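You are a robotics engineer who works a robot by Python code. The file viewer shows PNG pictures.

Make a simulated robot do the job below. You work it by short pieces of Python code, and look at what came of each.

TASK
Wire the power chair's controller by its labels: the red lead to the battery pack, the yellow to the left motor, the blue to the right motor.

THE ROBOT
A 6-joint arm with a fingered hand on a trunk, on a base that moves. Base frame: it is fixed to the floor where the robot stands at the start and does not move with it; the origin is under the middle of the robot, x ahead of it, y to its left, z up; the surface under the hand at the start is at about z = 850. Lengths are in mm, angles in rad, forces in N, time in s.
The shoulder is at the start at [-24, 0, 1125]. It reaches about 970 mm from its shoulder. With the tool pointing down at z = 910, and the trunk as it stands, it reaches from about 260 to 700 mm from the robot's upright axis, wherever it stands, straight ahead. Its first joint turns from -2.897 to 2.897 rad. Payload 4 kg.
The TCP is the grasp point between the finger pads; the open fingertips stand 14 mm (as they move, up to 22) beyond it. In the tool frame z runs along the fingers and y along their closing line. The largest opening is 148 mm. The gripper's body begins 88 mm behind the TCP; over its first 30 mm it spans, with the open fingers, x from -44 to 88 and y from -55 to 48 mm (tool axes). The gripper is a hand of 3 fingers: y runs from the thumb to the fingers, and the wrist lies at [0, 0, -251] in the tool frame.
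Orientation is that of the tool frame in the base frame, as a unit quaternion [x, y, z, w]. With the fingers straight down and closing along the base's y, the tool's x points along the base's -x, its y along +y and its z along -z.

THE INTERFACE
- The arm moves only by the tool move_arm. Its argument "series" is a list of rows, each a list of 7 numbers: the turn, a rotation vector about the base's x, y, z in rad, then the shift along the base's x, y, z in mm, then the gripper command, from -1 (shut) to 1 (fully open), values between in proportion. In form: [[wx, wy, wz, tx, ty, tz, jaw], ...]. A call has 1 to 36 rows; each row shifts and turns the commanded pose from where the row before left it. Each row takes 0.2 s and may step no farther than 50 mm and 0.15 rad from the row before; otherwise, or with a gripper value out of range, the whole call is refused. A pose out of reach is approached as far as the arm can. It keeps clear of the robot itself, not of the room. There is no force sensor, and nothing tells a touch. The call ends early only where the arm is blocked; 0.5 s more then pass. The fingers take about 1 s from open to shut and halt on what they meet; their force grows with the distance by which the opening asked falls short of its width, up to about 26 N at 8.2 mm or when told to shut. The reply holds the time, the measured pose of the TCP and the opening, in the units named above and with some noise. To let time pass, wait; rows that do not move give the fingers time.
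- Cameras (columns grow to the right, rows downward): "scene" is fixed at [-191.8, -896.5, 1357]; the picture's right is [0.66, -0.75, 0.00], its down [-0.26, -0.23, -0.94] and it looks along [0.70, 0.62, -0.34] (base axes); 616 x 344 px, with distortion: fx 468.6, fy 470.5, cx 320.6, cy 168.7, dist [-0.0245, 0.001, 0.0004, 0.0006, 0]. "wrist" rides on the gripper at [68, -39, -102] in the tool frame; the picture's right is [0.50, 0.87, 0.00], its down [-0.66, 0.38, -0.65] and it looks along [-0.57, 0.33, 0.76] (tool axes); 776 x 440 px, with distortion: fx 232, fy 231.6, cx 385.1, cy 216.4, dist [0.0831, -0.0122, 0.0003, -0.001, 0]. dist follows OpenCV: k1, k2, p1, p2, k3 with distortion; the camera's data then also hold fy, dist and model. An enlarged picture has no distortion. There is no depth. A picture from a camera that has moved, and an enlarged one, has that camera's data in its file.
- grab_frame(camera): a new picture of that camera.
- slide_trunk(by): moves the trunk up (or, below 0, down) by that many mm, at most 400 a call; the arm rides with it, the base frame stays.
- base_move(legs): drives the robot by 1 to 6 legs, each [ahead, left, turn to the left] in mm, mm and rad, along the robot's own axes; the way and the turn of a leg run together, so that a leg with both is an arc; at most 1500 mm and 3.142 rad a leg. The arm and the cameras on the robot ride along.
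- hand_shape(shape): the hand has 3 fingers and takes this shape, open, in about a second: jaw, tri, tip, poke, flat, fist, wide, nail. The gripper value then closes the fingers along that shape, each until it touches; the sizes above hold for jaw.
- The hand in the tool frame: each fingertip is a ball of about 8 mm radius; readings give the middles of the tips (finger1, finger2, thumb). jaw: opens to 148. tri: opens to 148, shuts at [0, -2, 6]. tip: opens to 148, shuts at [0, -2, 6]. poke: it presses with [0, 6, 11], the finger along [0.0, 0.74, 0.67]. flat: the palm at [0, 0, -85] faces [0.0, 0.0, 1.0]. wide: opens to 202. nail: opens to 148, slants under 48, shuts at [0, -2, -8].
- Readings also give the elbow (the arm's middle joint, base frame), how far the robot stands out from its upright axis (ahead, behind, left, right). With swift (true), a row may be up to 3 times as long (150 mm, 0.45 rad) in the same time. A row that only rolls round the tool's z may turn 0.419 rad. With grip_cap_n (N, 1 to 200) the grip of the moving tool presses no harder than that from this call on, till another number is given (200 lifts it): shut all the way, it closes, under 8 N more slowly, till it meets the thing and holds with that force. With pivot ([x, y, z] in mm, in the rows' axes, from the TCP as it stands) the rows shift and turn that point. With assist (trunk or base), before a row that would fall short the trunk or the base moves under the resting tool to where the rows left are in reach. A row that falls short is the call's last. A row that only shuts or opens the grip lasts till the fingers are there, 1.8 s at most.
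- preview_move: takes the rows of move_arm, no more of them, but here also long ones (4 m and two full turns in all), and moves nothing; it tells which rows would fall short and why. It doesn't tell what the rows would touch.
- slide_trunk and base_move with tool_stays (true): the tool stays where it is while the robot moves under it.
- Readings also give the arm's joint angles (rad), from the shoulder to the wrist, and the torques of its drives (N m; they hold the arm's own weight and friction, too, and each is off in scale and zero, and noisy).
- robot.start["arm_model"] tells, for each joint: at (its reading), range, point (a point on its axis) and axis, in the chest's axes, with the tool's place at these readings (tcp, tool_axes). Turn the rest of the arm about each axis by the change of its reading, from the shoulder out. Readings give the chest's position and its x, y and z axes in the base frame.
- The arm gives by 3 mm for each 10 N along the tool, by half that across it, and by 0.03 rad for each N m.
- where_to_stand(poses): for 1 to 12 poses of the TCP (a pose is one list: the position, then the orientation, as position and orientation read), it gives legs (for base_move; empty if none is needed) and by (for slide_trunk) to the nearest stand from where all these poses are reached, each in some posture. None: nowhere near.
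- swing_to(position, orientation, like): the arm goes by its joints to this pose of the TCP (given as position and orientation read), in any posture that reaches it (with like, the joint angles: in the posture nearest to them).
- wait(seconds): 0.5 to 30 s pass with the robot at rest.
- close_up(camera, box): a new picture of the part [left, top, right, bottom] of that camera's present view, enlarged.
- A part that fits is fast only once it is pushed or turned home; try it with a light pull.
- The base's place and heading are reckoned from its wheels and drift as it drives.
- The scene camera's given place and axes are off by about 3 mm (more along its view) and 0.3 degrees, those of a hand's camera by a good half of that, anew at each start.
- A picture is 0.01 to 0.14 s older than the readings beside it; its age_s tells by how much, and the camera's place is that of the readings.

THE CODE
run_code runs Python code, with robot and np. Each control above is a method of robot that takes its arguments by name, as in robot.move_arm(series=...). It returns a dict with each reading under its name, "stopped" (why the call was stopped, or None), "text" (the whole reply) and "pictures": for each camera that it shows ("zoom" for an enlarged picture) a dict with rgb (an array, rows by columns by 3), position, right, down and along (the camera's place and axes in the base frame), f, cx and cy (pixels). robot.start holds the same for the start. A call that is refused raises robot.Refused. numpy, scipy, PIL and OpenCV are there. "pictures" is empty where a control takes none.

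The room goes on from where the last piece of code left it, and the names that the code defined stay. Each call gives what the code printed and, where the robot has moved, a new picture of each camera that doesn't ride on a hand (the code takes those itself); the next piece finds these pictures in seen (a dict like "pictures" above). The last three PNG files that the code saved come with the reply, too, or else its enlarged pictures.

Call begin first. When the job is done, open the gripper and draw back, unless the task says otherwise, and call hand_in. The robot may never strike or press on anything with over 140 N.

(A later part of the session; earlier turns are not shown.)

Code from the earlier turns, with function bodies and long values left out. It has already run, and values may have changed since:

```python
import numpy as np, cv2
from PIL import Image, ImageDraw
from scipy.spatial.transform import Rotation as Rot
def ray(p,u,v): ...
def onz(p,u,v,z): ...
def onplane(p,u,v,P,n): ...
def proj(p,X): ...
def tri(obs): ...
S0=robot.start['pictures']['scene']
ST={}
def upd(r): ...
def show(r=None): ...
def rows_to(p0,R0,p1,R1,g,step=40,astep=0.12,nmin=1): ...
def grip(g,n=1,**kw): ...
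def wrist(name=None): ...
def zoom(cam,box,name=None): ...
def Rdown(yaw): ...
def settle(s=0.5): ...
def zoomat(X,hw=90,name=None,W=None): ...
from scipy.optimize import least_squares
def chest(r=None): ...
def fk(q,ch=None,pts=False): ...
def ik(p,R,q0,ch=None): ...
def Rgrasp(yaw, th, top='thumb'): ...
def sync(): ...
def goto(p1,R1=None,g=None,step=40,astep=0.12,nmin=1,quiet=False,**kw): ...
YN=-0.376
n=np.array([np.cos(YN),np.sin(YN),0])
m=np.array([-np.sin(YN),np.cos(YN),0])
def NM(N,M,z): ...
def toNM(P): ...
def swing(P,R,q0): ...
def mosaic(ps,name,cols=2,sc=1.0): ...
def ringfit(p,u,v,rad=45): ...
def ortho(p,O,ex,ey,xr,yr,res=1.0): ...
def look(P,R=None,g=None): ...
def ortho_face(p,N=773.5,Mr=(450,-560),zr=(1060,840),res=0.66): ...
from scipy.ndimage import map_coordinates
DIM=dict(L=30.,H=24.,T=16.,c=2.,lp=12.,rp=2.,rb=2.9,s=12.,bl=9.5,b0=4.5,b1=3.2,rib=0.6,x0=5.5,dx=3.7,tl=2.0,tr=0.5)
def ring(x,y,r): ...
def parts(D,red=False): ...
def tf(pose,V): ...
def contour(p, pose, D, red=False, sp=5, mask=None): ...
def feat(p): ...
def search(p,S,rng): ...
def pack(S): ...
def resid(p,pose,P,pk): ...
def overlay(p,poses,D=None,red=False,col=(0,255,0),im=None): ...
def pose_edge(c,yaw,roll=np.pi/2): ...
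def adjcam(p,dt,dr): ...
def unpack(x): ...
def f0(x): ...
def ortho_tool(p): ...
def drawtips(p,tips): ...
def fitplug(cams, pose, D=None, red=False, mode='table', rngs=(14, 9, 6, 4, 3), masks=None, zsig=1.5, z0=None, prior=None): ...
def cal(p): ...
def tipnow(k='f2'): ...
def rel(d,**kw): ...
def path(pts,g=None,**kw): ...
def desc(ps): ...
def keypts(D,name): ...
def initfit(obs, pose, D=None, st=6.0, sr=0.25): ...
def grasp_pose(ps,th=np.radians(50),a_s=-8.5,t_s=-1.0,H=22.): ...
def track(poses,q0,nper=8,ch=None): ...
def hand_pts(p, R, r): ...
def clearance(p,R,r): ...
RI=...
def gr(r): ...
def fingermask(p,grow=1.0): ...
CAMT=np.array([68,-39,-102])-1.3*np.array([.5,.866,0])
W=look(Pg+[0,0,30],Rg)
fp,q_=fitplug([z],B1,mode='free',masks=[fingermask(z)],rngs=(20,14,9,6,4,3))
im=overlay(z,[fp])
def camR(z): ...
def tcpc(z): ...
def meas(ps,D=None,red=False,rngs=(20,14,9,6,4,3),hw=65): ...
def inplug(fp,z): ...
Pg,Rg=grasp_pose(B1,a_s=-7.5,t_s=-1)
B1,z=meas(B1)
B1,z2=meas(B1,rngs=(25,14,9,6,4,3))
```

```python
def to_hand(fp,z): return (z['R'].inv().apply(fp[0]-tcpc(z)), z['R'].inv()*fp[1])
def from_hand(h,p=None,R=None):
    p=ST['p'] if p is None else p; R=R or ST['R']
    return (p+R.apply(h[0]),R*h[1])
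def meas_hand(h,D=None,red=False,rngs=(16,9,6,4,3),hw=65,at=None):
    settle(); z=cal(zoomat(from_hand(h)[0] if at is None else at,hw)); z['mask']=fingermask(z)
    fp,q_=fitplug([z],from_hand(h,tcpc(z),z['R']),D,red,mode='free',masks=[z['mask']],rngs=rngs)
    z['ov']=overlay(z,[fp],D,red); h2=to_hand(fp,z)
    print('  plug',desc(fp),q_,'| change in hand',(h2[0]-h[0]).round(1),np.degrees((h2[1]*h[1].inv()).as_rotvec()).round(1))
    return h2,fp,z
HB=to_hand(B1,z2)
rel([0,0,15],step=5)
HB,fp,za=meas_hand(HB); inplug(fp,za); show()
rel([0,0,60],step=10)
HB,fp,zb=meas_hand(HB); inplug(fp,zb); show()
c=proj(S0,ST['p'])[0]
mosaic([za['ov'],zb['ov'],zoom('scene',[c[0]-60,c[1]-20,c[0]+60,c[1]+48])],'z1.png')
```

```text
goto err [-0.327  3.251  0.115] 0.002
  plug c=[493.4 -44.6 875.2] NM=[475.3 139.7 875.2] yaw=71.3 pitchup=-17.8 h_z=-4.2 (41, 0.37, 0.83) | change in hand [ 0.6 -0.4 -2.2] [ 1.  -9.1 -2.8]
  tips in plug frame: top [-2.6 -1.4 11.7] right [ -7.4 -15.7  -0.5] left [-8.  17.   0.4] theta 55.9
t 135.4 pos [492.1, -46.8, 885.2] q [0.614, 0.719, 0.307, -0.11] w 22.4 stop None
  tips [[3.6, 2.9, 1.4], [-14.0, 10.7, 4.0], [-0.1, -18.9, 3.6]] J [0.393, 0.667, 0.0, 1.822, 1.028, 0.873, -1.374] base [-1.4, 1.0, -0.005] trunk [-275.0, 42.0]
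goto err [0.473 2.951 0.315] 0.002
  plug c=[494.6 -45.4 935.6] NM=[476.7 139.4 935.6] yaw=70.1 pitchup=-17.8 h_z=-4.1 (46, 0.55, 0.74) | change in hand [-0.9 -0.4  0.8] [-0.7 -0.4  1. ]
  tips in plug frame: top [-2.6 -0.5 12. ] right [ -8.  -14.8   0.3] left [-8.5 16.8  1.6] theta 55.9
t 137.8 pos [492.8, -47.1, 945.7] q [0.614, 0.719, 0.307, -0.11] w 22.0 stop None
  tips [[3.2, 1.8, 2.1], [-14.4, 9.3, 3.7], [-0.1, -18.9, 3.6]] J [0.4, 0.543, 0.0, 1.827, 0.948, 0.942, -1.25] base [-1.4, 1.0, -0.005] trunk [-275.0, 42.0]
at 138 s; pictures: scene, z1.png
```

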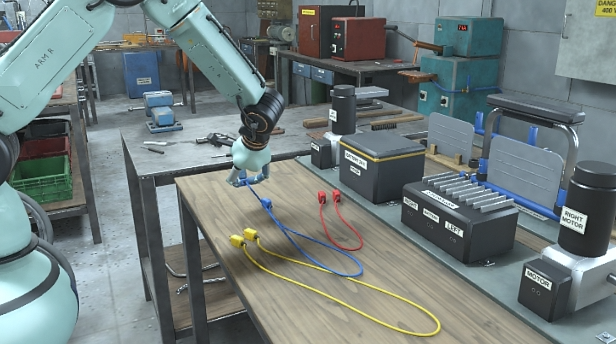

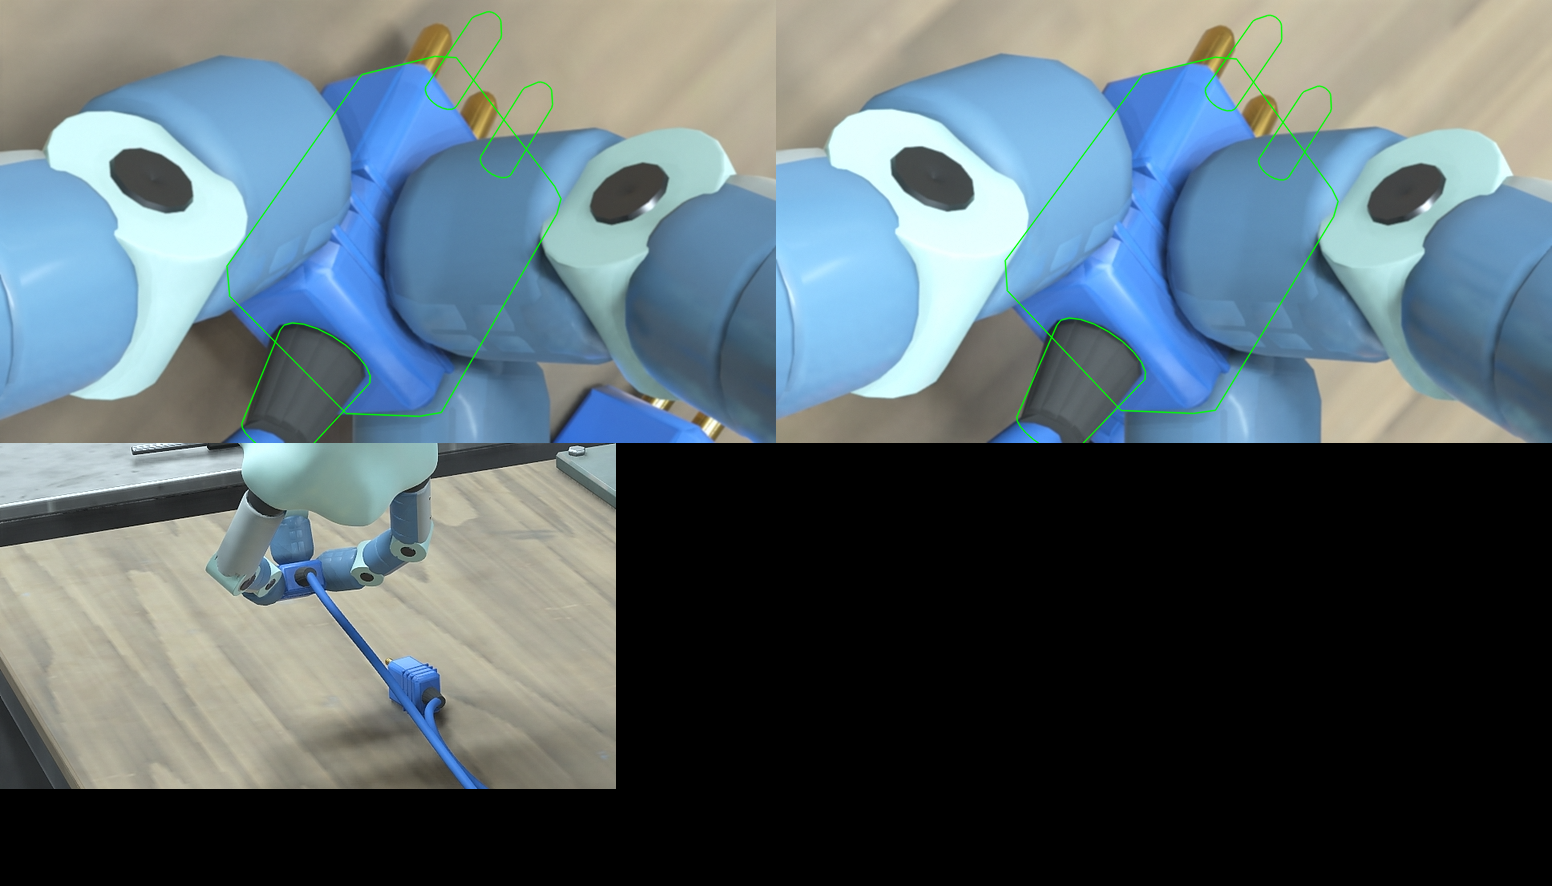

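```python
z=cal(zoomat(from_hand(HB)[0],80)); z['mask']=fingermask(z,0)
def remap(src,dst,u,v):
    o,d=ray(src,u,v); return proj(dst,o+d*130)[0]
g1=initfit([(z,'tl',*remap(zb,z,445,32)),(z,'tr',*remap(zb,z,489,100)),(z,'boot',*remap(zb,z,277,440))],fp,st=3,sr=0.3)
print(desc(g1))
fp,q_=fitplug([z],g1,mode='free',masks=[z['mask']],rngs=(12,9,6,4,3)); print(desc(fp),q_); inplug(fp,z)
im=overlay(z,[fp]); im[z['mask']>0]//=2
mosaic([z,im],'z1.png')
```

```text
c=[493.3 -46.7 934.2] NM=[476.  137.7 934.2] yaw=70.7 pitchup=-27.4 h_z=0.9
c=[494.5 -46.5 932.1] NM=[477.1 138.3 932.1] yaw=70.6 pitchup=-26.1 h_z=1.7 (94, 0.2, 1.0)
  tips in plug frame: top [-4.9  1.2 15.1] right [ -8.8 -14.2   4.3] left [-8.9 17.3  2.2] theta 64.2
at 138 s; pictures: z1.png
```

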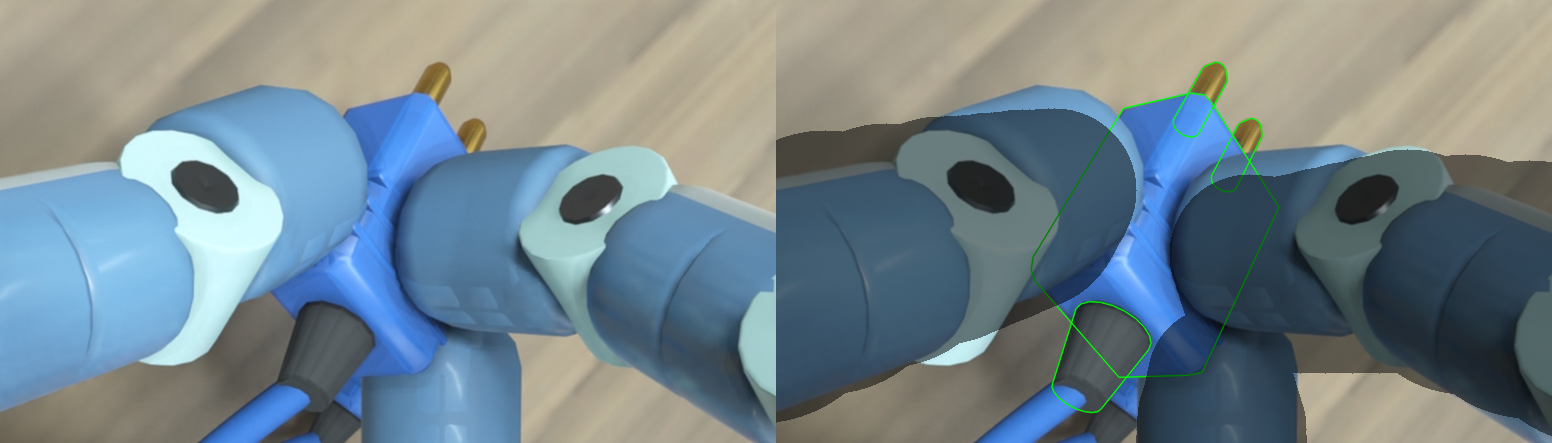

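```python
HB=to_hand(fp,z)
def hand_for(h,c,Rp):
    R=Rp*h[1].inv(); return np.array(c)-R.apply(h[0]),R
def Rsock(h,yaw=None):
    Rp=Rot.from_euler('z',YN if yaw is None else yaw)
    if (RI*h[1]).apply([0,0,1])[2]<0: Rp=Rp*Rot.from_euler('x',np.pi)
    return Rp
P1,R1=hand_for(HB,NM(520,-40,990),Rot.from_euler('z',0.5)*Rot.from_euler('y',0.3))
P2,R2=hand_for(HB,NM(640,-280,980),Rsock(HB))
print(track([(ST['cp'],ST['cR']),(P1,R1),(P2,R2)],ST['r']['joint angles'],4).round(2))
goto(P1,R1,step=20,astep=0.08); 
s1=robot.grab_frame(camera='scene')['pictures']['scene']
goto(P2,R2,step=20,astep=0.08)
HB,fp,z=meas_hand(HB,hw=80,rngs=(9,6,4,3)); show()
mosaic([s1,z['ov']],'z1.png')
```

```text
[[ 0.51  0.51  0.    1.89  1.05  0.92 -1.28  0.  ]
 [ 0.61  0.47  0.    1.94  1.15  0.91 -1.29  0.  ]
 [ 0.7   0.44  0.    1.98  1.25  0.89 -1.29  0.  ]
 [ 0.78  0.42  0.    2.    1.35  0.88 -1.27  0.  ]
 [ 0.85  0.47  0.    1.99  1.57  0.84 -1.36  0.  ]
 [ 0.9   0.53  0.    1.96  1.8   0.8  -1.44  0.  ]
 [ 0.92  0.6   0.    1.9   2.05  0.77 -1.5   0.  ]
 [ 0.92  0.68  0.    1.81  2.32  0.72 -1.57  0.  ]]
goto err [-0.302  3.148 -0.085] 0.004
goto err [-0.732  3.284 -2.982] 0.004
  plug c=[ 492.  -492.5  978.2] NM=[ 638.5 -277.5  978.2] yaw=-21.5 pitchup=-0.7 h_z=-0.8 (83, 0.33, 1.0) | change in hand [-0.1  0.4 -0.1] [ 0.2 -0.7 -0.7]
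t 143.9 pos [484.5, -488.3, 989.7] q [0.845, 0.057, 0.472, 0.245] w 22.3 stop None
  tips [[3.0, 1.4, 3.0], [-13.7, 8.5, 3.8], [0.0, -17.5, 3.4]] J [0.92, 0.674, 0.0, 1.827, 2.339, 0.728, -1.588] base [-1.4, 1.0, -0.005] trunk [-275.0, 42.0]
at 144 s; pictures: scene, z1.png
```

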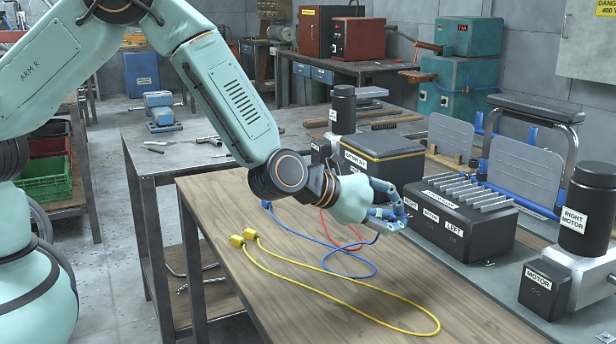

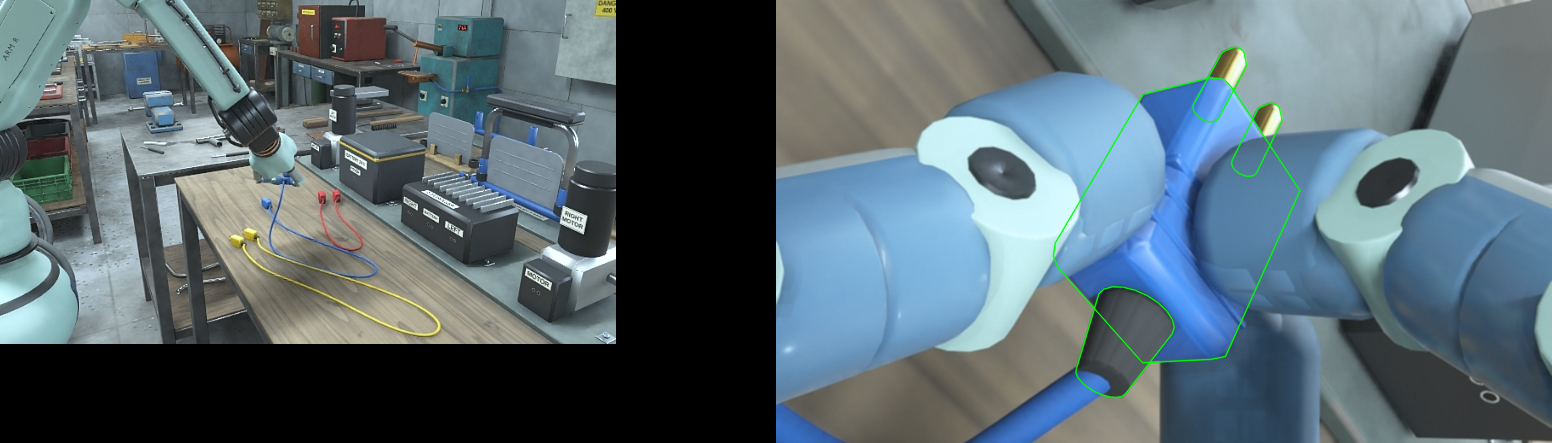

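```python
a=zoom('scene',[230,170,450,300])
def drive(dM,dN=0,**kw):
    hd=ST['r']['robot x, y, heading'][2]; v=Rot.from_euler('z',-hd).apply(m*dM+n*dN); t0=ST['r']['time_s']
    r=upd(robot.base_move(legs=[[float(v[0]),float(v[1]),0]],**kw)); print('drive',r['stopped'],round(r['time_s']-t0,1),r['robot x, y, heading'])
    settle(); sync(); return r
drive(-100)
b=zoom('scene',[250,170,520,330])
drive(-100); show()
c_=zoom('scene',[250,170,560,344])
mosaic([a,b,c_,wrist()],'z1.png')
```

```text
drive None 2.0 [-33.7, -90.4, 0.003]
drive None 2.0 [-70.8, -182.3, -0.0]
t 149.1 pos [410.4, -672.7, 991.1] q [0.846, 0.056, 0.47, 0.245] w 22.3 stop None
  tips [[3.0, 1.4, 3.0], [-13.7, 8.5, 3.8], [0.0, -17.5, 3.4]] J [0.92, 0.674, 0.0, 1.827, 2.339, 0.728, -1.588] base [-70.8, -182.4, -0.0] trunk [-275.0, 42.0]
at 149 s; pictures: scene, z1.png
```

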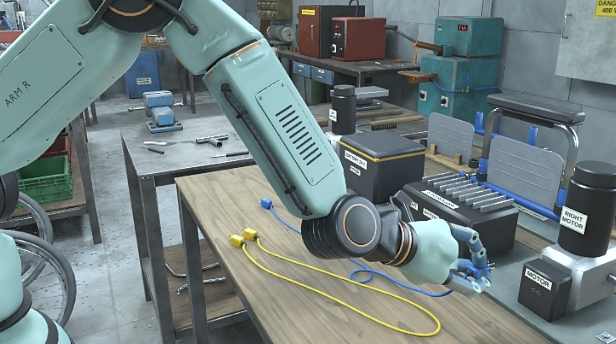

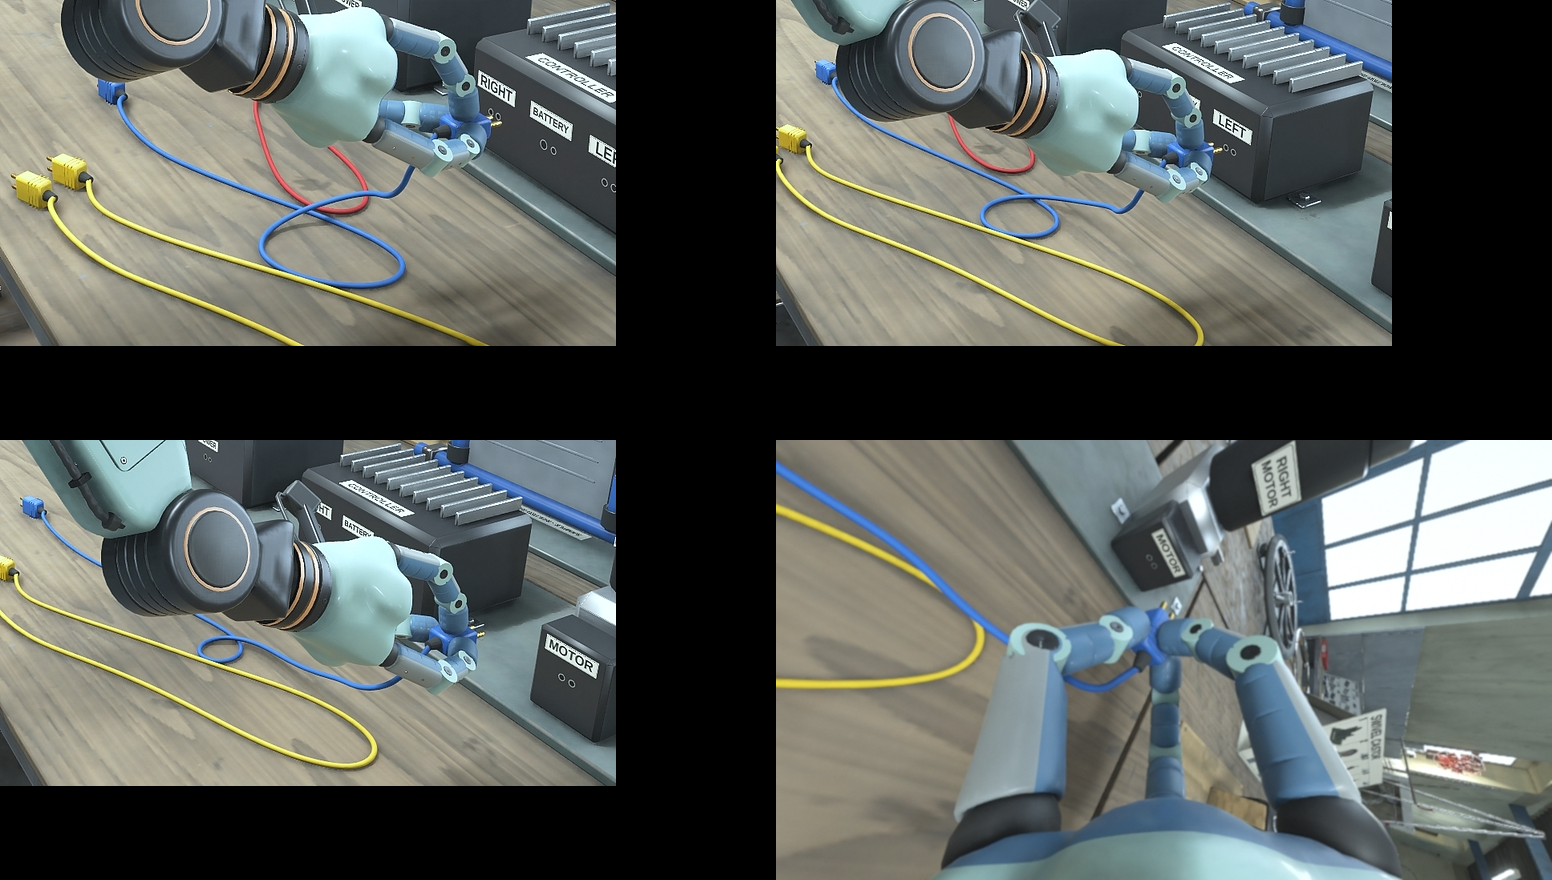

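```python
W=cal(wrist())
X=onplane(W,1153-776,561-440,NM(773,0,0),n); print(toNM(X))
RM=X.copy()
VS=[]
for dN,dM,dz in [(-100,0,50),(-90,-50,30),(-80,25,25),(-65,0,5)]:
    P,R=hand_for(HB,RM+NM(dN,dM,dz),Rsock(HB)); print(clearance(P,R,22))
    goto(P,R,step=15,quiet=True); settle()
    z=cal(zoomat(RM+[0,0,10],75)); z['mask']=fingermask(z,2.5); VS.append(z)
show()
mosaic(VS,'z1.png')
```

```text
[ 773.    -485.925  903.571]
[(93.3, 0, 3), (94.6, 11, 7), (94.8, 6, 7)]
[(74.6, 11, 7), (74.8, 6, 7), (75.4, 10, 7)]
[(67.0, 0, 3), (69.3, 1, 3), (69.6, 11, 7)]
[(47.7, 10, 6), (48.5, 5, 6), (49.6, 11, 7)]
t 156.4 pos [471.1, -708.7, 920.7] q [0.841, 0.05, 0.481, 0.241] w 23.0 stop None
  tips [[3.0, 1.4, 3.0], [-13.7, 8.5, 3.8], [0.0, -17.5, 3.4]] J [0.864, 0.932, 0.0, 1.525, 2.377, 0.691, -1.564] base [-70.8, -182.4, -0.0] trunk [-275.0, 42.0]
at 156 s; pictures: scene, z1.png
```

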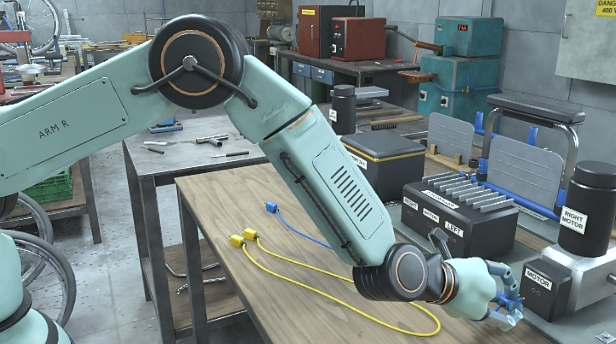

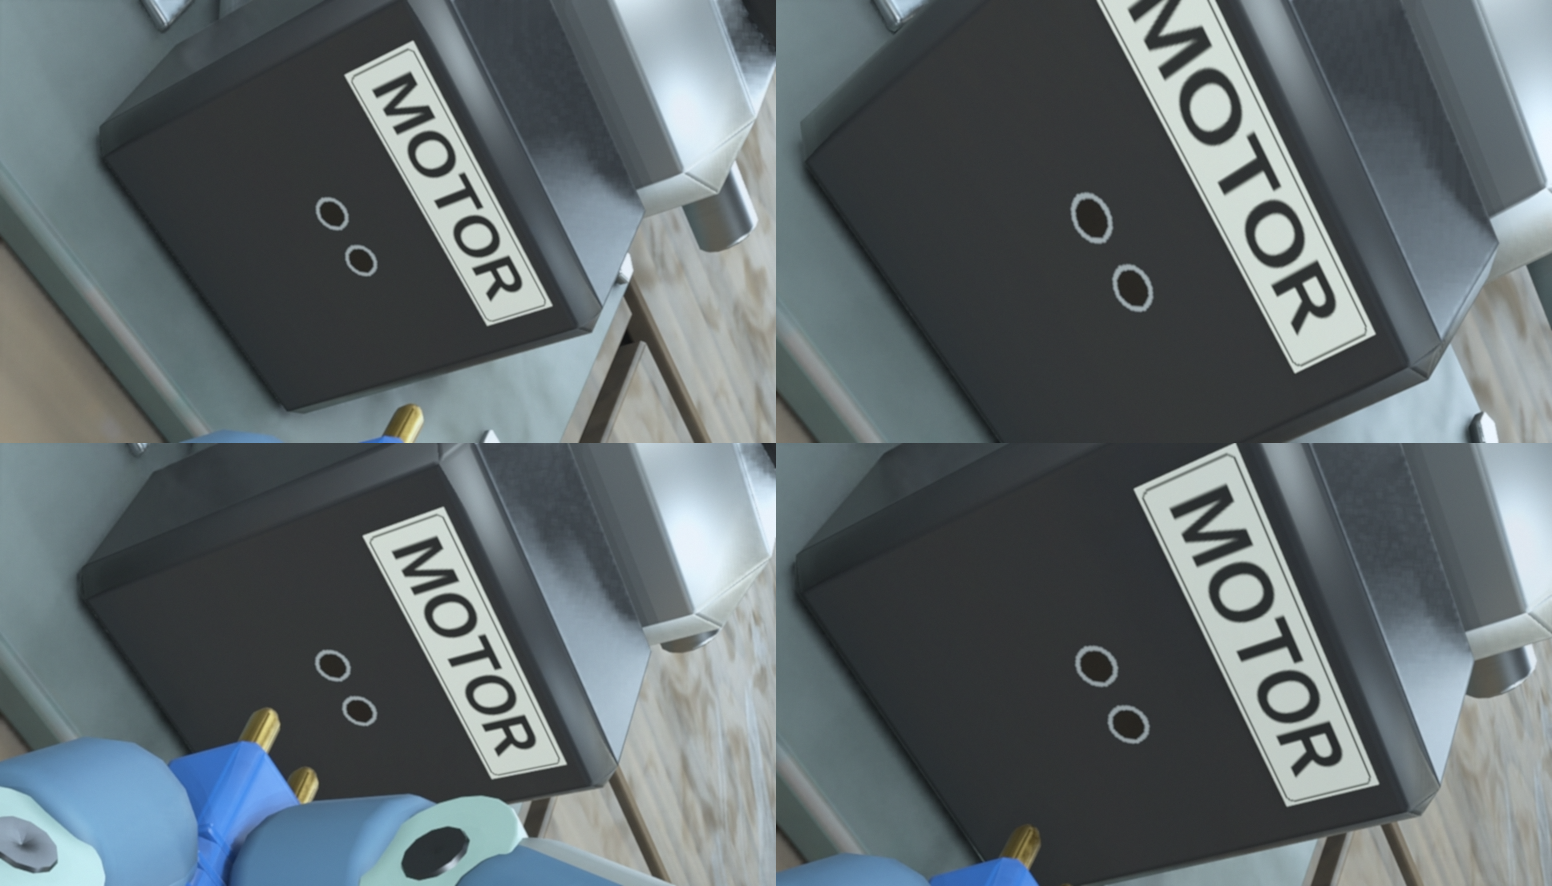

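```python
h7=r'''
SK=dict(s=10.,r0=2.9,r1=2.9,w=52.,h=15.,dz=24.,dy=0.,dx=0.)
def sock_samples(K):
    an=np.linspace(0,2*np.pi,28,endpoint=False); X=[];T=[];ty=[]
    for y,r in((K['s']/2,K['r0']),(-K['s']/2,K['r1'])):
        X+=[[0,y+r*np.cos(a),r*np.sin(a)] for a in an]; T+=[[0,-np.sin(a),np.cos(a)] for a in an]; ty+=[0]*len(an)
    for sz in(-1,1):
        for u in np.linspace(-.47,.47,20): X.append([K['dx'],K['dy']+u*K['w'],K['dz']+sz*K['h']/2]); T.append([0,-sz,0]); ty.append(1)
    for sy in(-1,1):
        for u in np.linspace(-.4,.4,10): X.append([K['dx'],K['dy']+sy*K['w']/2,K['dz']+u*K['h']]); T.append([0,0,sy]); ty.append(1)
    return np.array(X,float),np.array(T,float),np.array(ty)
def sock_search(p,pose,K,rng,mask=None):
    X,T,ty=sock_samples(K); O=np.cross(T,[1,0,0.])
    q=proj(p,tf(pose,X)); t=proj(p,tf(pose,X+0.05*T))-q; o=proj(p,tf(pose,X+0.05*O))-q
    nn=np.stack([t[:,1],-t[:,0]],1); nn/=np.linalg.norm(nn,axis=1)[:,None]; nn*=np.sign((nn*o).sum(1))[:,None]
    if 'gray' not in p: p['gray']=cv2.GaussianBlur(p['rgb'].astype(np.float32).mean(2),(0,0),1.0)
    s=np.arange(-rng-4,rng+4.01,0.5); XY=q[:,None]+s[None,:,None]*nn[:,None]
    pr=map_coordinates(p['gray'],[XY[...,1],XY[...,0]],order=1,mode='nearest'); hh,ww=p['gray'].shape
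    I=[];Q=[]; ss=s[8:-8]
    for i in range(len(X)):
        if not(6<q[i,0]<ww-6 and 6<q[i,1]<hh-6): continue
        if mask is not None and mask[int(q[i,1]),int(q[i,0])]: continue
        a=pr[i]
        g=(a[8:-8]-np.maximum(a[:-16],a[16:])*0.3-0.35*(a[:-16]+a[16:])) if ty[i]==0 else (a[6:-10]-a[10:-6])
        if ty[i]==1: g=g*(a[16:]<0.7*a[4:-12])
        j=int(np.argmax(g*np.exp(-0.5*(ss/(rng*1.2))**2)))
        while 0<j<len(g)-1 and max(g[j-1],g[j+1])>g[j]: j+= 1 if g[j+1]>g[j-1] else -1
        if j in(0,len(g)-1) or g[j]<(6 if ty[i]==0 else 15): continue
        d=0.5*(g[j-1]-g[j+1])/(g[j-1]-2*g[j]+g[j+1]-1e-9)
        I.append(i); Q.append(q[i]+(ss[j]+0.5*d)*nn[i])
    I=np.array(I,int); return I,np.array(Q).reshape(-1,2),nn[I]
def sock_res(p,pose,K,pk):
    I,Q,nn=pk; X=sock_samples(K)[0][I]
    return ((proj(p,tf(pose,X))-Q)*nn).sum(1) if len(I) else np.zeros(0)
def sock_overlay(p,pose,K,im=None):
    im=p['rgb'].copy() if im is None else im
    for uv in proj(p,tf(pose,sock_samples(K)[0])): cv2.circle(im,(int(uv[0]*16),int(uv[1]*16)),14,(255,0,0),-1,cv2.LINE_AA,4)
    return im
def sock_coarse(p,pose,K,mask=None,span=40):
    # image shift of the two rings by template match
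    if 'gray' not in p: p['gray']=cv2.GaussianBlur(p['rgb'].astype(np.float32).mean(2),(0,0),1.0)
    g=p['gray']; R=np.clip(g-cv2.GaussianBlur(g,(0,0),3.5),0,14)
    if mask is not None: R=R*(mask==0)
    R=cv2.GaussianBlur(R,(0,0),1.2)
    X,T,ty=sock_samples(K); q=proj(p,tf(pose,X[ty==0])); qi=np.vstack([q[:28]*.5+.5*q[:28].mean(0),q[28:]*.5+.5*q[28:].mean(0)])
    d=np.arange(-span,span+1); DX,DY=np.meshgrid(d,d)
    sm=lambda q:map_coordinates(R,[q[:,1,None,None]+DY,q[:,0,None,None]+DX],order=1).mean(0)
    S=sm(q)-sm(qi)-0.02*map_coordinates(g,[qi[:,1,None,None]+DY,qi[:,0,None,None]+DX],order=1).mean(0)
    k=np.unravel_index(np.argmax(S),S.shape); c=proj(p,pose[0])[0]+[DX[k],DY[k]]
    o,dd=ray(p,*c); return (o+dd*np.linalg.norm(pose[0]-o),pose[1])
def fitsock(p,pose,K,mask=None,rngs=(8,5,3,3),st=4.,sr=0.006,coarse=True):
    p0=sock_coarse(p,pose,K,mask) if coarse else pose
    mk=lambda x:(p0[0]+x[:3],Rot.from_rotvec(x[3:]*sr)*p0[1]); x=np.zeros(6)
    for rng in rngs:
        pk=sock_search(p,mk(x),K,rng,mask)
        def f(x):
            r=sock_res(p,mk(x),K,pk)/max(1,rng/4); return np.r_[np.sign(r)*np.sqrt(np.log1p(r*r))/1.2,x[:3]/st,x[3:]]
        x=least_squares(f,x,max_nfev=20).x
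    r=sock_res(p,mk(x),K,pk); ty=sock_samples(K)[2][pk[0]]
    return mk(x),(int((ty==0).sum()),int((ty==1).sum()),round(float(np.median(np.abs(r))),2))
def calibsock(VS,pose,K0,keys=('r0','r1','w','h','dz','dx'),ssig=None):
    ini=[sock_coarse(v,pose,K0,v.get('mask'),60)[0]-pose[0] for v in VS]
    nk=len(keys); x=np.zeros(nk+6+6*len(VS))
    for i,d in enumerate(ini): x[nk+6+6*i:nk+9+6*i]=d
    sig=np.r_[[0.3 if k in('dx','r0','r1') else 2 for k in keys],[10,10,10],[.1,.1,3],np.tile([.8,.8,.8,.5,.5,.5],len(VS))]
    def un(x):
        K=dict(K0); K.update({k:K0[k]+x[i] for i,k in enumerate(keys)}); b=(pose[0]+x[nk:nk+3],Rot.from_rotvec(x[nk+3:nk+6]/300)*pose[1])
        return K,b,[(b[0]+x[nk+6+6*i:nk+9+6*i],Rot.from_rotvec(x[nk+9+6*i:nk+12+6*i]/300)*b[1]) for i in range(len(VS))]
    for rng in(14,9,6,4,3):
        K,b,ps=un(x); PK=[sock_search(v,q,K,rng,v.get('mask')) for v,q in zip(VS,ps)]
        def f(x):
            K,b,ps=un(x); r=np.concatenate([sock_res(v,q,K,pk) for v,q,pk in zip(VS,ps,PK)])/max(1,rng/4)
            return np.r_[np.sign(r)*np.sqrt(np.log1p(r*r))/1.2,x/sig]
        x=least_squares(f,x,max_nfev=15).x
    K,b,ps=un(x); print({k:round(float(v),2) for k,v in K.items()},desc(b)); print(x[nk+6:].reshape(-1,6).round(2))
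    print([(len(pk[0]),round(float(np.median(np.abs(sock_res(v,q,K,pk)))),2)) for v,q,pk in zip(VS,ps,PK)])
    return K,b,ps
'''
open('helpers7.py','w').write(h7); exec(h7)
SRM=(RM,Rot.from_euler('z',YN))
K,SRM,ps=calibsock(VS,SRM,SK)
mosaic([sock_overlay(v,q,K) for v,q in zip(VS,ps)],'z1.png')
```

```text
{'s': 10.0, 'r0': 2.84, 'r1': 2.83, 'w': 50.14, 'h': 14.17, 'dz': 24.03, 'dy': 0.0, 'dx': -0.18} c=[ 537.2 -733.2  904.3] NM=[ 768.9 -484.7  904.3] yaw=-21.9 pitchup=0.0 h_z=0.0
[[ 0.81  0.6   0.1   0.11 -0.19 -0.07]
 [-0.31  0.15  0.06 -0.02  0.04  0.01]
 [-0.42 -0.04  0.13 -0.01  0.02  0.02]
 [-0.11 -0.69 -0.28 -0.02  0.    0.  ]]
[(116, 0.1), (101, 0.1), (104, 0.12), (115, 0.11)]
at 156 s; pictures: z1.png
```

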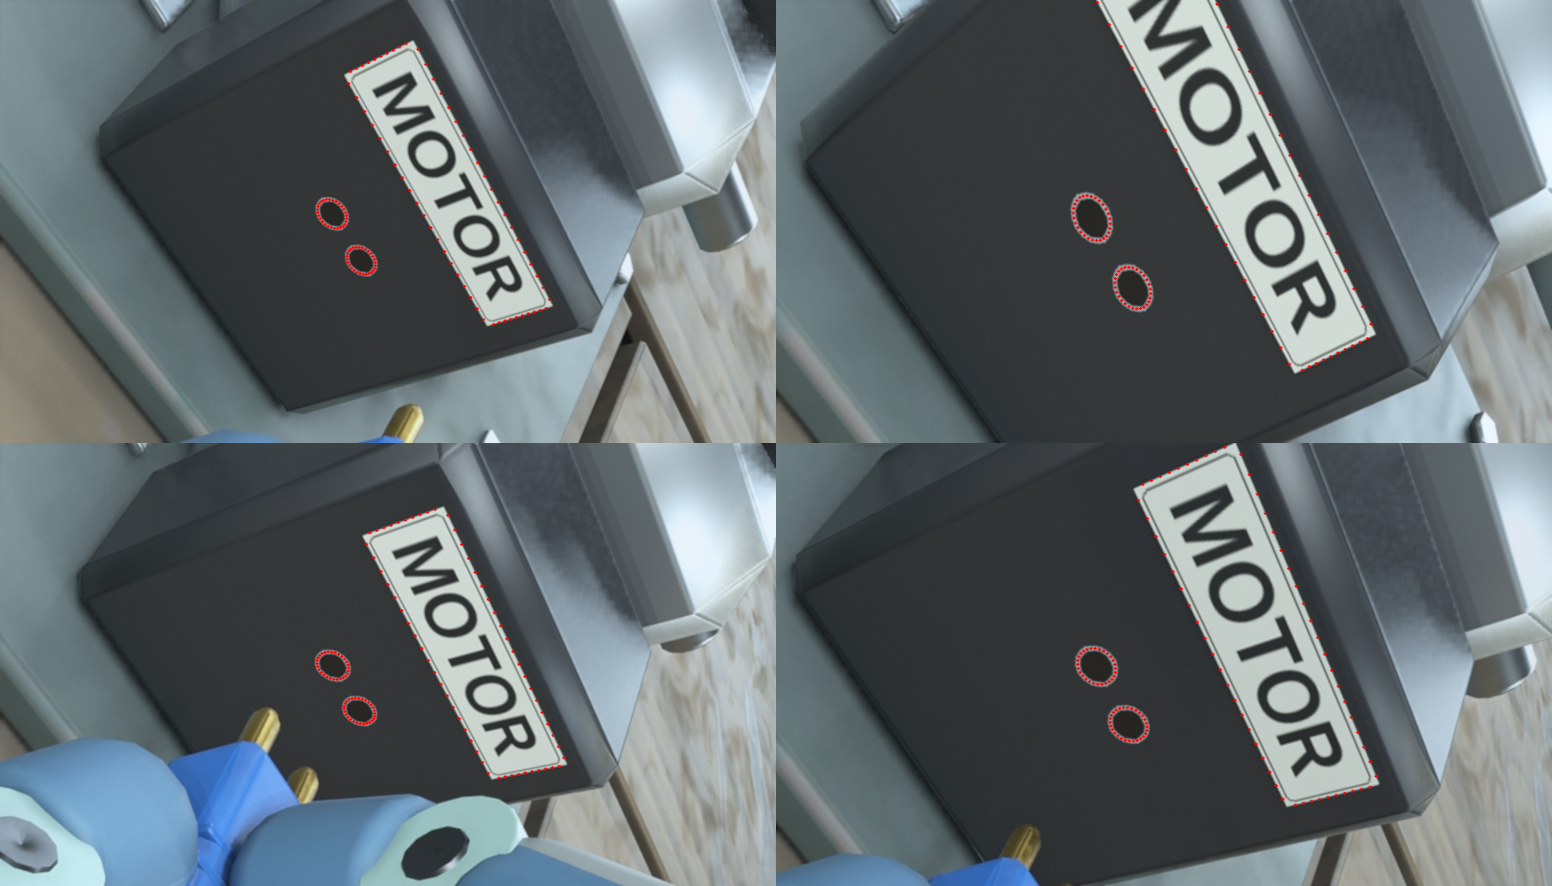

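```python
h8=r'''
def fingermask2(p,tcp,R,grow=1.0,which=(0,1,2)):
    im=np.zeros(p['rgb'].shape[:2],np.uint8); tips=np.array(ST['r']['fingertips'])
    for i in which:
        t=tips[i]; an=np.radians([30,150,270][i]); u=np.array([np.cos(an),np.sin(an),0]); r=t@u
        cu=np.clip((6-t[2])/3,0,1.3)
        ch=[(r+1.5,t[2]-1.5+cu,8.8),(r+5+cu,t[2]-6+3*cu,10.5),(r+12+4*cu,t[2]-18+6*cu,11),(np.interp(r,[10,23,82],[47,54,75])+2*cu,-40,12),(38,-85,11)]
        for (r0,z0,a0),(r1,z1,a1) in zip(ch[:-1],ch[1:]):
            for s in np.linspace(0,1,8):
                X=tcp+R.apply(u*(r0+(r1-r0)*s)+[0,0,z0+(z1-z0)*s]); dep=(X-p['position'])@p['along']
                if dep<35: continue
                uv=proj(p,X)[0]; cv2.circle(im,(int(uv[0]),int(uv[1])),int((a0+(a1-a0)*s+grow)*p['f']/dep),1,-1)
    return im
def fingermask(p,grow=0.5): return fingermask2(p,tcpc(p),p['R'],grow,(0,2))
def movecam(p,A,B):
    # camera moved by the rigid motion that takes pose A to pose B
    R=B[1]*A[1].inv(); q=dict(p); q['position']=B[0]+R.apply(np.array(p['position'])-A[0])
    for k in('right','down','along'): q[k]=R.apply(np.array(p[k]))
    return q
def relpose(fp,S,D):
    Rp=fp[1]
    if Rp.apply([0,0,1])[2]<0: Rp=Rp*Rot.from_euler('x',np.pi)
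    tip=S[1].inv().apply(fp[0]+Rp.apply([D['L']/2+D['lp'],0,0])-S[0]); return tip,np.degrees((S[1].inv()*Rp).as_rotvec())
def measure(J,scene=True,rngs=(9,6,4,3),coarse=True):
    # J: dict with h (plug in hand), S (socket), K, D, red, Ss (socket as the scene camera sees it)
    settle(); W=wrist(); pl=from_hand(J['h'])
    zs=cal(zoomat(J['S'][0]+[0,0,10],75,W=W)); zp=cal(zoomat(pl[0],75,W=W))
    zs['mask']=fingermask(zs,1.5); zp['mask']=fingermask(zp)
    pl=from_hand(J['h'],tcpc(zp),zp['R'])
    ms=zs['mask'].copy()
    for V in parts(J['D'],J['red'])[:3]:
        h=cv2.convexHull(proj(zs,tf(pl,V)).astype(np.int32)); cv2.fillConvexPoly(ms,h,1); cv2.polylines(ms,[h],True,1,12)
    S,qs=fitsock(zs,J['S'],J['K'],ms,coarse=coarse,rngs=(8,5,3,3) if coarse else (16,12,8,5,3))
    fp,qp=fitplug([zp],pl,J['D'],J['red'],mode='free',masks=[zp['mask']],rngs=rngs,prior=3)
    tip,an=relpose(fp,S,J['D']); h2=to_hand(fp,zp)
    print('wrist: tip',tip.round(2),'ang',an.round(1),qs,qp,'slip',(h2[0]-J['h'][0]).round(1),np.degrees((h2[1]*J['h'][1].inv()).as_rotvec()).round(1))
    ims=[sock_overlay(zs,S,J['K'],overlay(zs,[fp],J['D'],J['red'])),overlay(zp,[fp],J['D'],J['red'])]
    if scene:
        c=proj(S0,J['Ss'][0]-15*n+[0,0,6])[0]; c=[np.clip(c[0],52,616-52),np.clip(c[1],29,344-29)]
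        sc=zoom('scene',[c[0]-51.5,c[1]-29,c[0]+51.5,c[1]+29]); sc=movecam(sc,J['Ss'],S)
        mk=fingermask2(sc,tcpc(zp),zp['R'],0.5)
        f2,q2=fitplug([zp,sc],fp,J['D'],J['red'],mode='free',masks=[zp['mask'],mk],rngs=(5,4,3),prior=3)
        t2,a2=relpose(f2,S,J['D']); print('both : tip',t2.round(2),'ang',a2.round(1),q2)
        big=lambda im:cv2.resize(im,None,fx=1.25,fy=1.25,interpolation=cv2.INTER_CUBIC)
        ims+=[big(sc['rgb']),big(sock_overlay(sc,S,J['K'],overlay(sc,[fp],J['D'],J['red'])))]
        J['both']=(t2,a2,f2)
    J.update(h=h2,S=S,fp=fp,tip=tip,an=an,zp=zp,zs=zs,ims=ims); mosaic(ims,'z1.png')
    return tip,an
def align(J,x,y=0,z=0,rot=True,step=3,use='wrist',gain=1.):
    S=J['S']; fp=J['fp'] if use=='wrist' else J['both'][2]; Rp=fp[1]
    if Rp.apply([0,0,1])[2]<0: Rp=Rp*Rot.from_euler('x',np.pi)
    tip=fp[0]+Rp.apply([J['D']['L']/2+J['D']['lp'],0,0]); tgt=S[0]+S[1].apply([x,y,z])
    dR=S[1]*Rp.inv() if rot else Rot.identity(); t=tcpc(J['zp'])
    d=(tgt+dR.apply(t-tip)-t)
    ax=S[1].apply([1,0,0]); d=ax*(d@ax)+gain*(d-ax*(d@ax))
    print('   move',S[1].inv().apply(d).round(2),'turn',np.degrees(dR.magnitude()).round(1))
    return goto(ST['cp']+d,dR*ST['cR'],step=step,astep=0.03,quiet=True)
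'''
open('helpers8.py','w').write(h8); exec(h8)
KM=dict(K); KM.update(w=50.1,h=14.15)
def scene_sock(guess,K,span=60):
    c=proj(S0,guess[0]+[0,0,10])[0]; c=[np.clip(c[0],52,616-52),np.clip(c[1],29,344-29)]
    sc=zoom('scene',[c[0]-51.5,c[1]-29,c[0]+51.5,c[1]+29])
    g=sock_coarse(sc,guess,K,None,span)
    Ss,q_=fitsock(sc,g,K,coarse=False,st=8,rngs=(6,4,3,3)); print('scene sock',desc(Ss),q_)
    return Ss,sock_overlay(sc,Ss,K)
Ss,im=scene_sock(SRM,KM); Image.fromarray(im).save('z2.png')
J=dict(h=HB,S=SRM,K=KM,D=DIM,red=False,Ss=Ss)
measure(J,scene=False)
align(J,-12,step=5)
measure(J)
```

```text
scene sock c=[ 532.3 -730.7  903.7] NM=[ 763.5 -484.2  903.7] yaw=-21.6 pitchup=-0.0 h_z=-0.1 (56, 60, 0.1)
wrist: tip [-35.37  -1.6    2.91] ang [0.1 1.  0.6] (56, 56, 0.08) (116, 0.41, 0.97) slip [ 0.1  0.2 -0.3] [ 0.7 -1.  -0.4]
   move [23.17  1.98 -3.53] turn 1.2
wrist: tip [-12.27  -0.23   0.5 ] ang [-0.4  0.6  0. ] (56, 46, 0.12) (112, 0.34, 0.98) slip [ 0.2 -0.1 -0.1] [-0.  -0.3  0.1]
both : tip [-11.96  -0.42   0.27] ang [-0.4  0.4  0.2] (155, 0.48, 0.95)
at 159 s; pictures: scene, z2.png, z1.png
```

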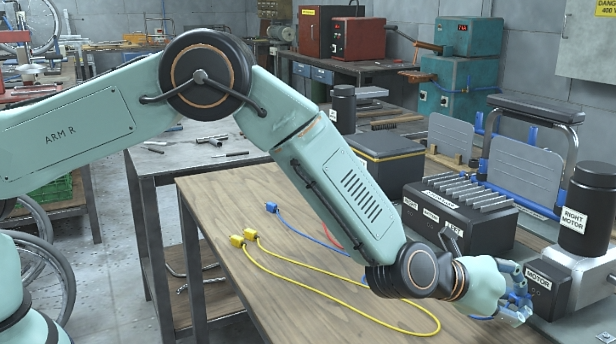

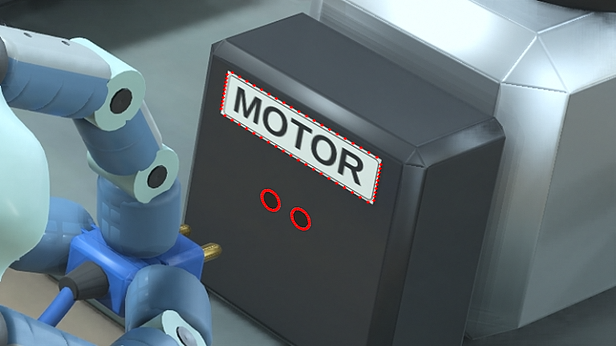

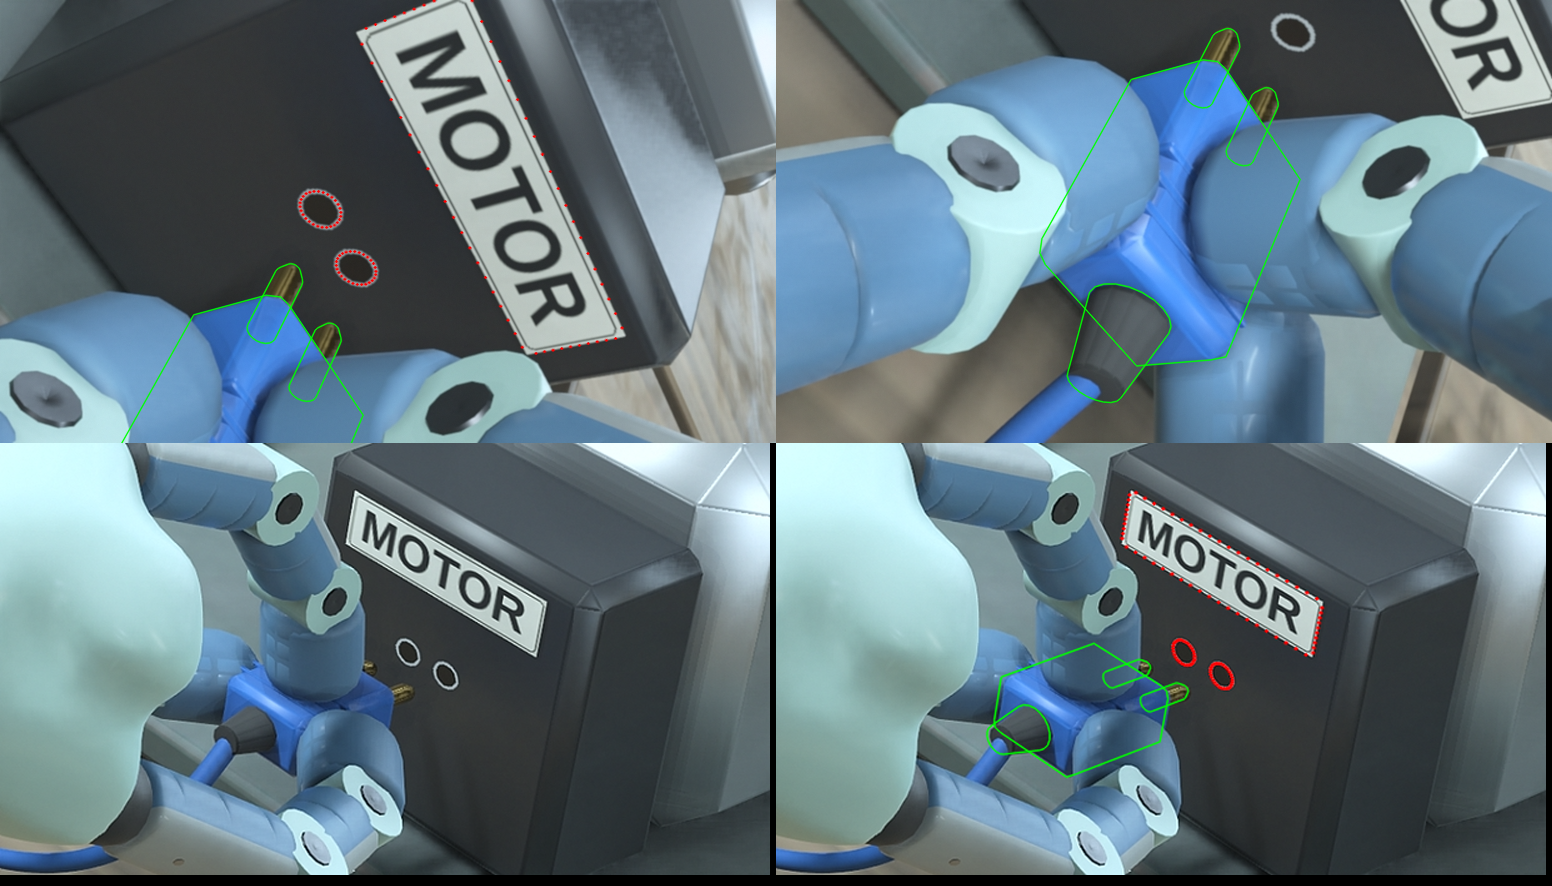

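```python
align(J,-3.5,use='both',step=2); measure(J)
align(J,-1.2,use='both',step=1,rot=False); measure(J,coarse=False)
print(ST['r']['joint torques'])
```

```text
move [ 8.37  0.45 -0.52] turn 0.6
wrist: tip [-3.4   0.71 -0.55] ang [ 0.2 -0.1 -0.4] (44, 38, 0.14) (112, 0.42, 0.96) slip [-0.  -0.3  0.1] [ 0.1 -0.1  0.1]
both : tip [-3.1   0.53 -0.76] ang [ 0.2 -0.3 -0.2] (156, 0.49, 0.93)
   move [ 1.9  -0.53  0.76] turn 0.0
wrist: tip [-1.43  0.98  1.2 ] ang [ 0.1 -0.4 -0.2] (32, 35, 0.11) (108, 0.36, 0.99) slip [0.2 0.3 0.2] [-0.   0.3 -0.3]
both : tip [-1.19  0.84  1.02] ang [ 0.  -0.5 -0.1] (151, 0.46, 0.95)
[2.23, -18.98, -1.93, -7.1, 0.67, 1.26, 0.42]
at 163 s; pictures: scene, z1.png
```

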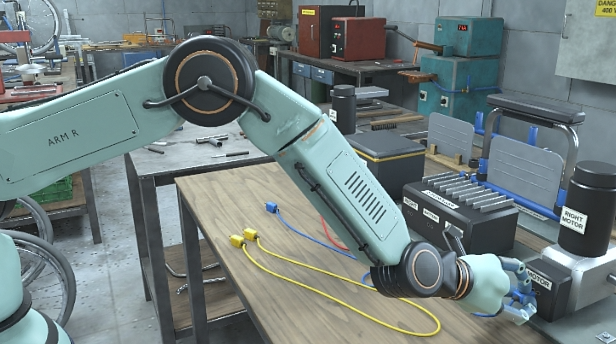

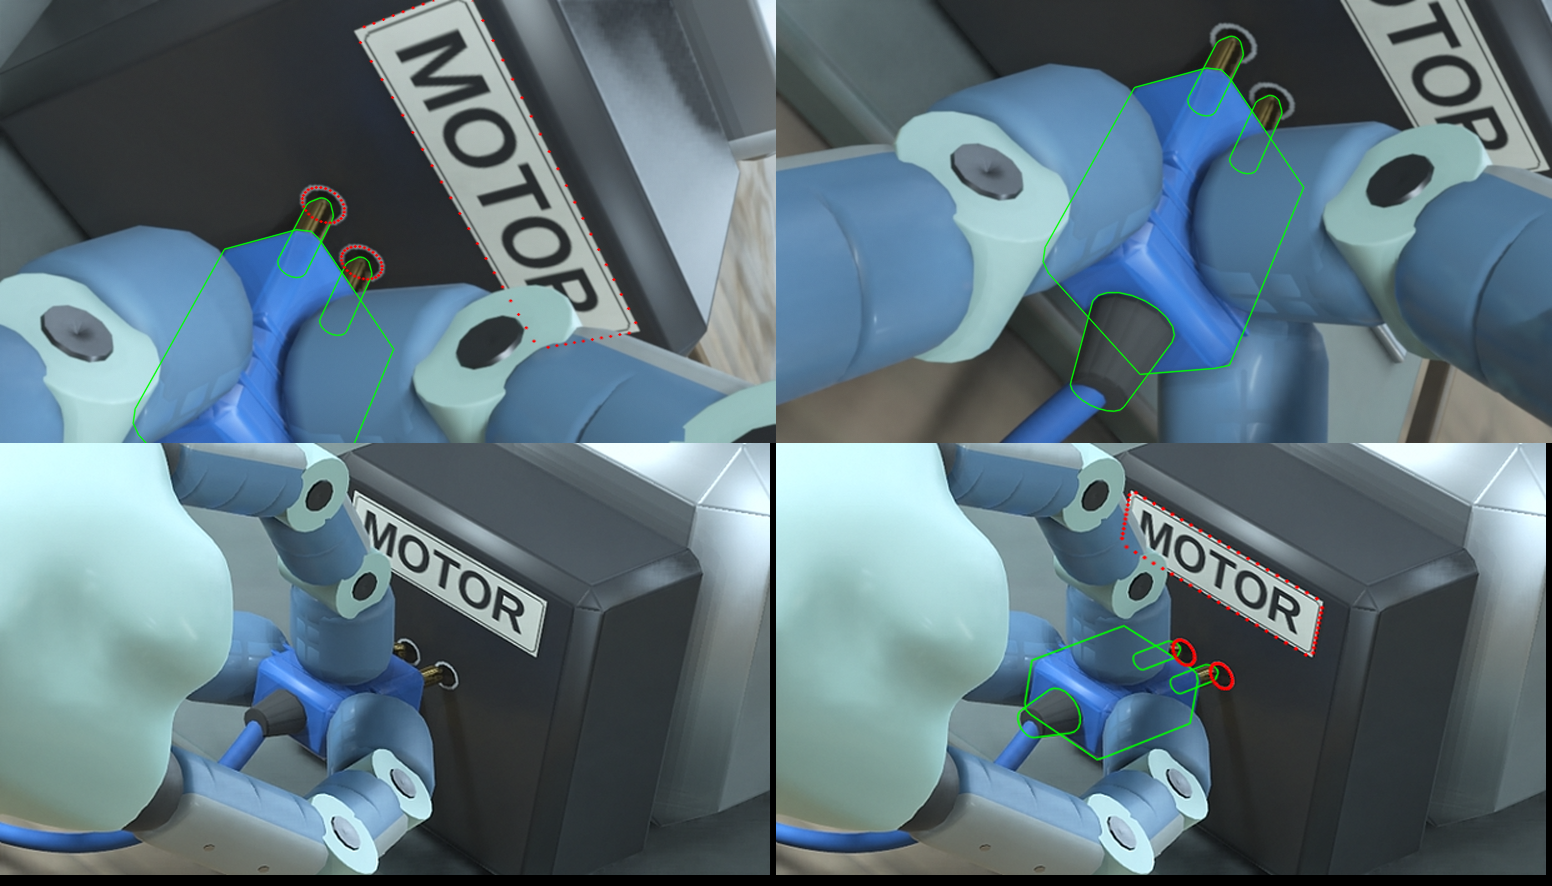

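```python
def centre(J,x=-1.2,tol=0.5,nmax=5,scene=True):
    for i in range(nmax):
        t=J['both'][0] if scene else J['tip']
        if np.hypot(t[1],t[2])<tol and abs(t[0]-x)<1.0: return True
        align(J,x,use='both' if scene else 'wrist',step=1.5,rot=False,gain=0.8); measure(J,scene=scene,coarse=False)
    t=J['both'][0] if scene else J['tip']
    return np.hypot(t[1],t[2])<tol
ok=centre(J); print(ok)
if ok:
    rel(J['S'][1].apply([4.2,0,0]),step=1,quiet=True); measure(J,coarse=False); print(ST['r']['joint torques'])
```

```text
move [-0.01 -0.67 -0.81] turn 0.0
wrist: tip [-1.08  0.33  0.22] ang [ 0.2 -0.4 -0.2] (36, 38, 0.11) (112, 0.39, 0.98) slip [-0.1 -0.2 -0. ] [ 0.1 -0.1  0.1]
both : tip [-0.79  0.14 -0.03] ang [ 0.4 -0.5 -0.1] (154, 0.52, 0.94)
True
wrist: tip [1.08 0.04 0.5 ] ang [ 0.1  1.  -0.5] (11, 31, 0.04) (108, 0.34, 0.89) slip [ 0.3 -0.2 -0.7] [ 0.3 -1.4  0. ]
both : tip [1.21 0.01 0.52] ang [-0.1  0.7 -0.3] (141, 0.41, 0.85)
[1.7, -18.69, -2.21, -8.11, 1.0, 1.09, 0.41]
at 166 s; pictures: scene, z1.png
```

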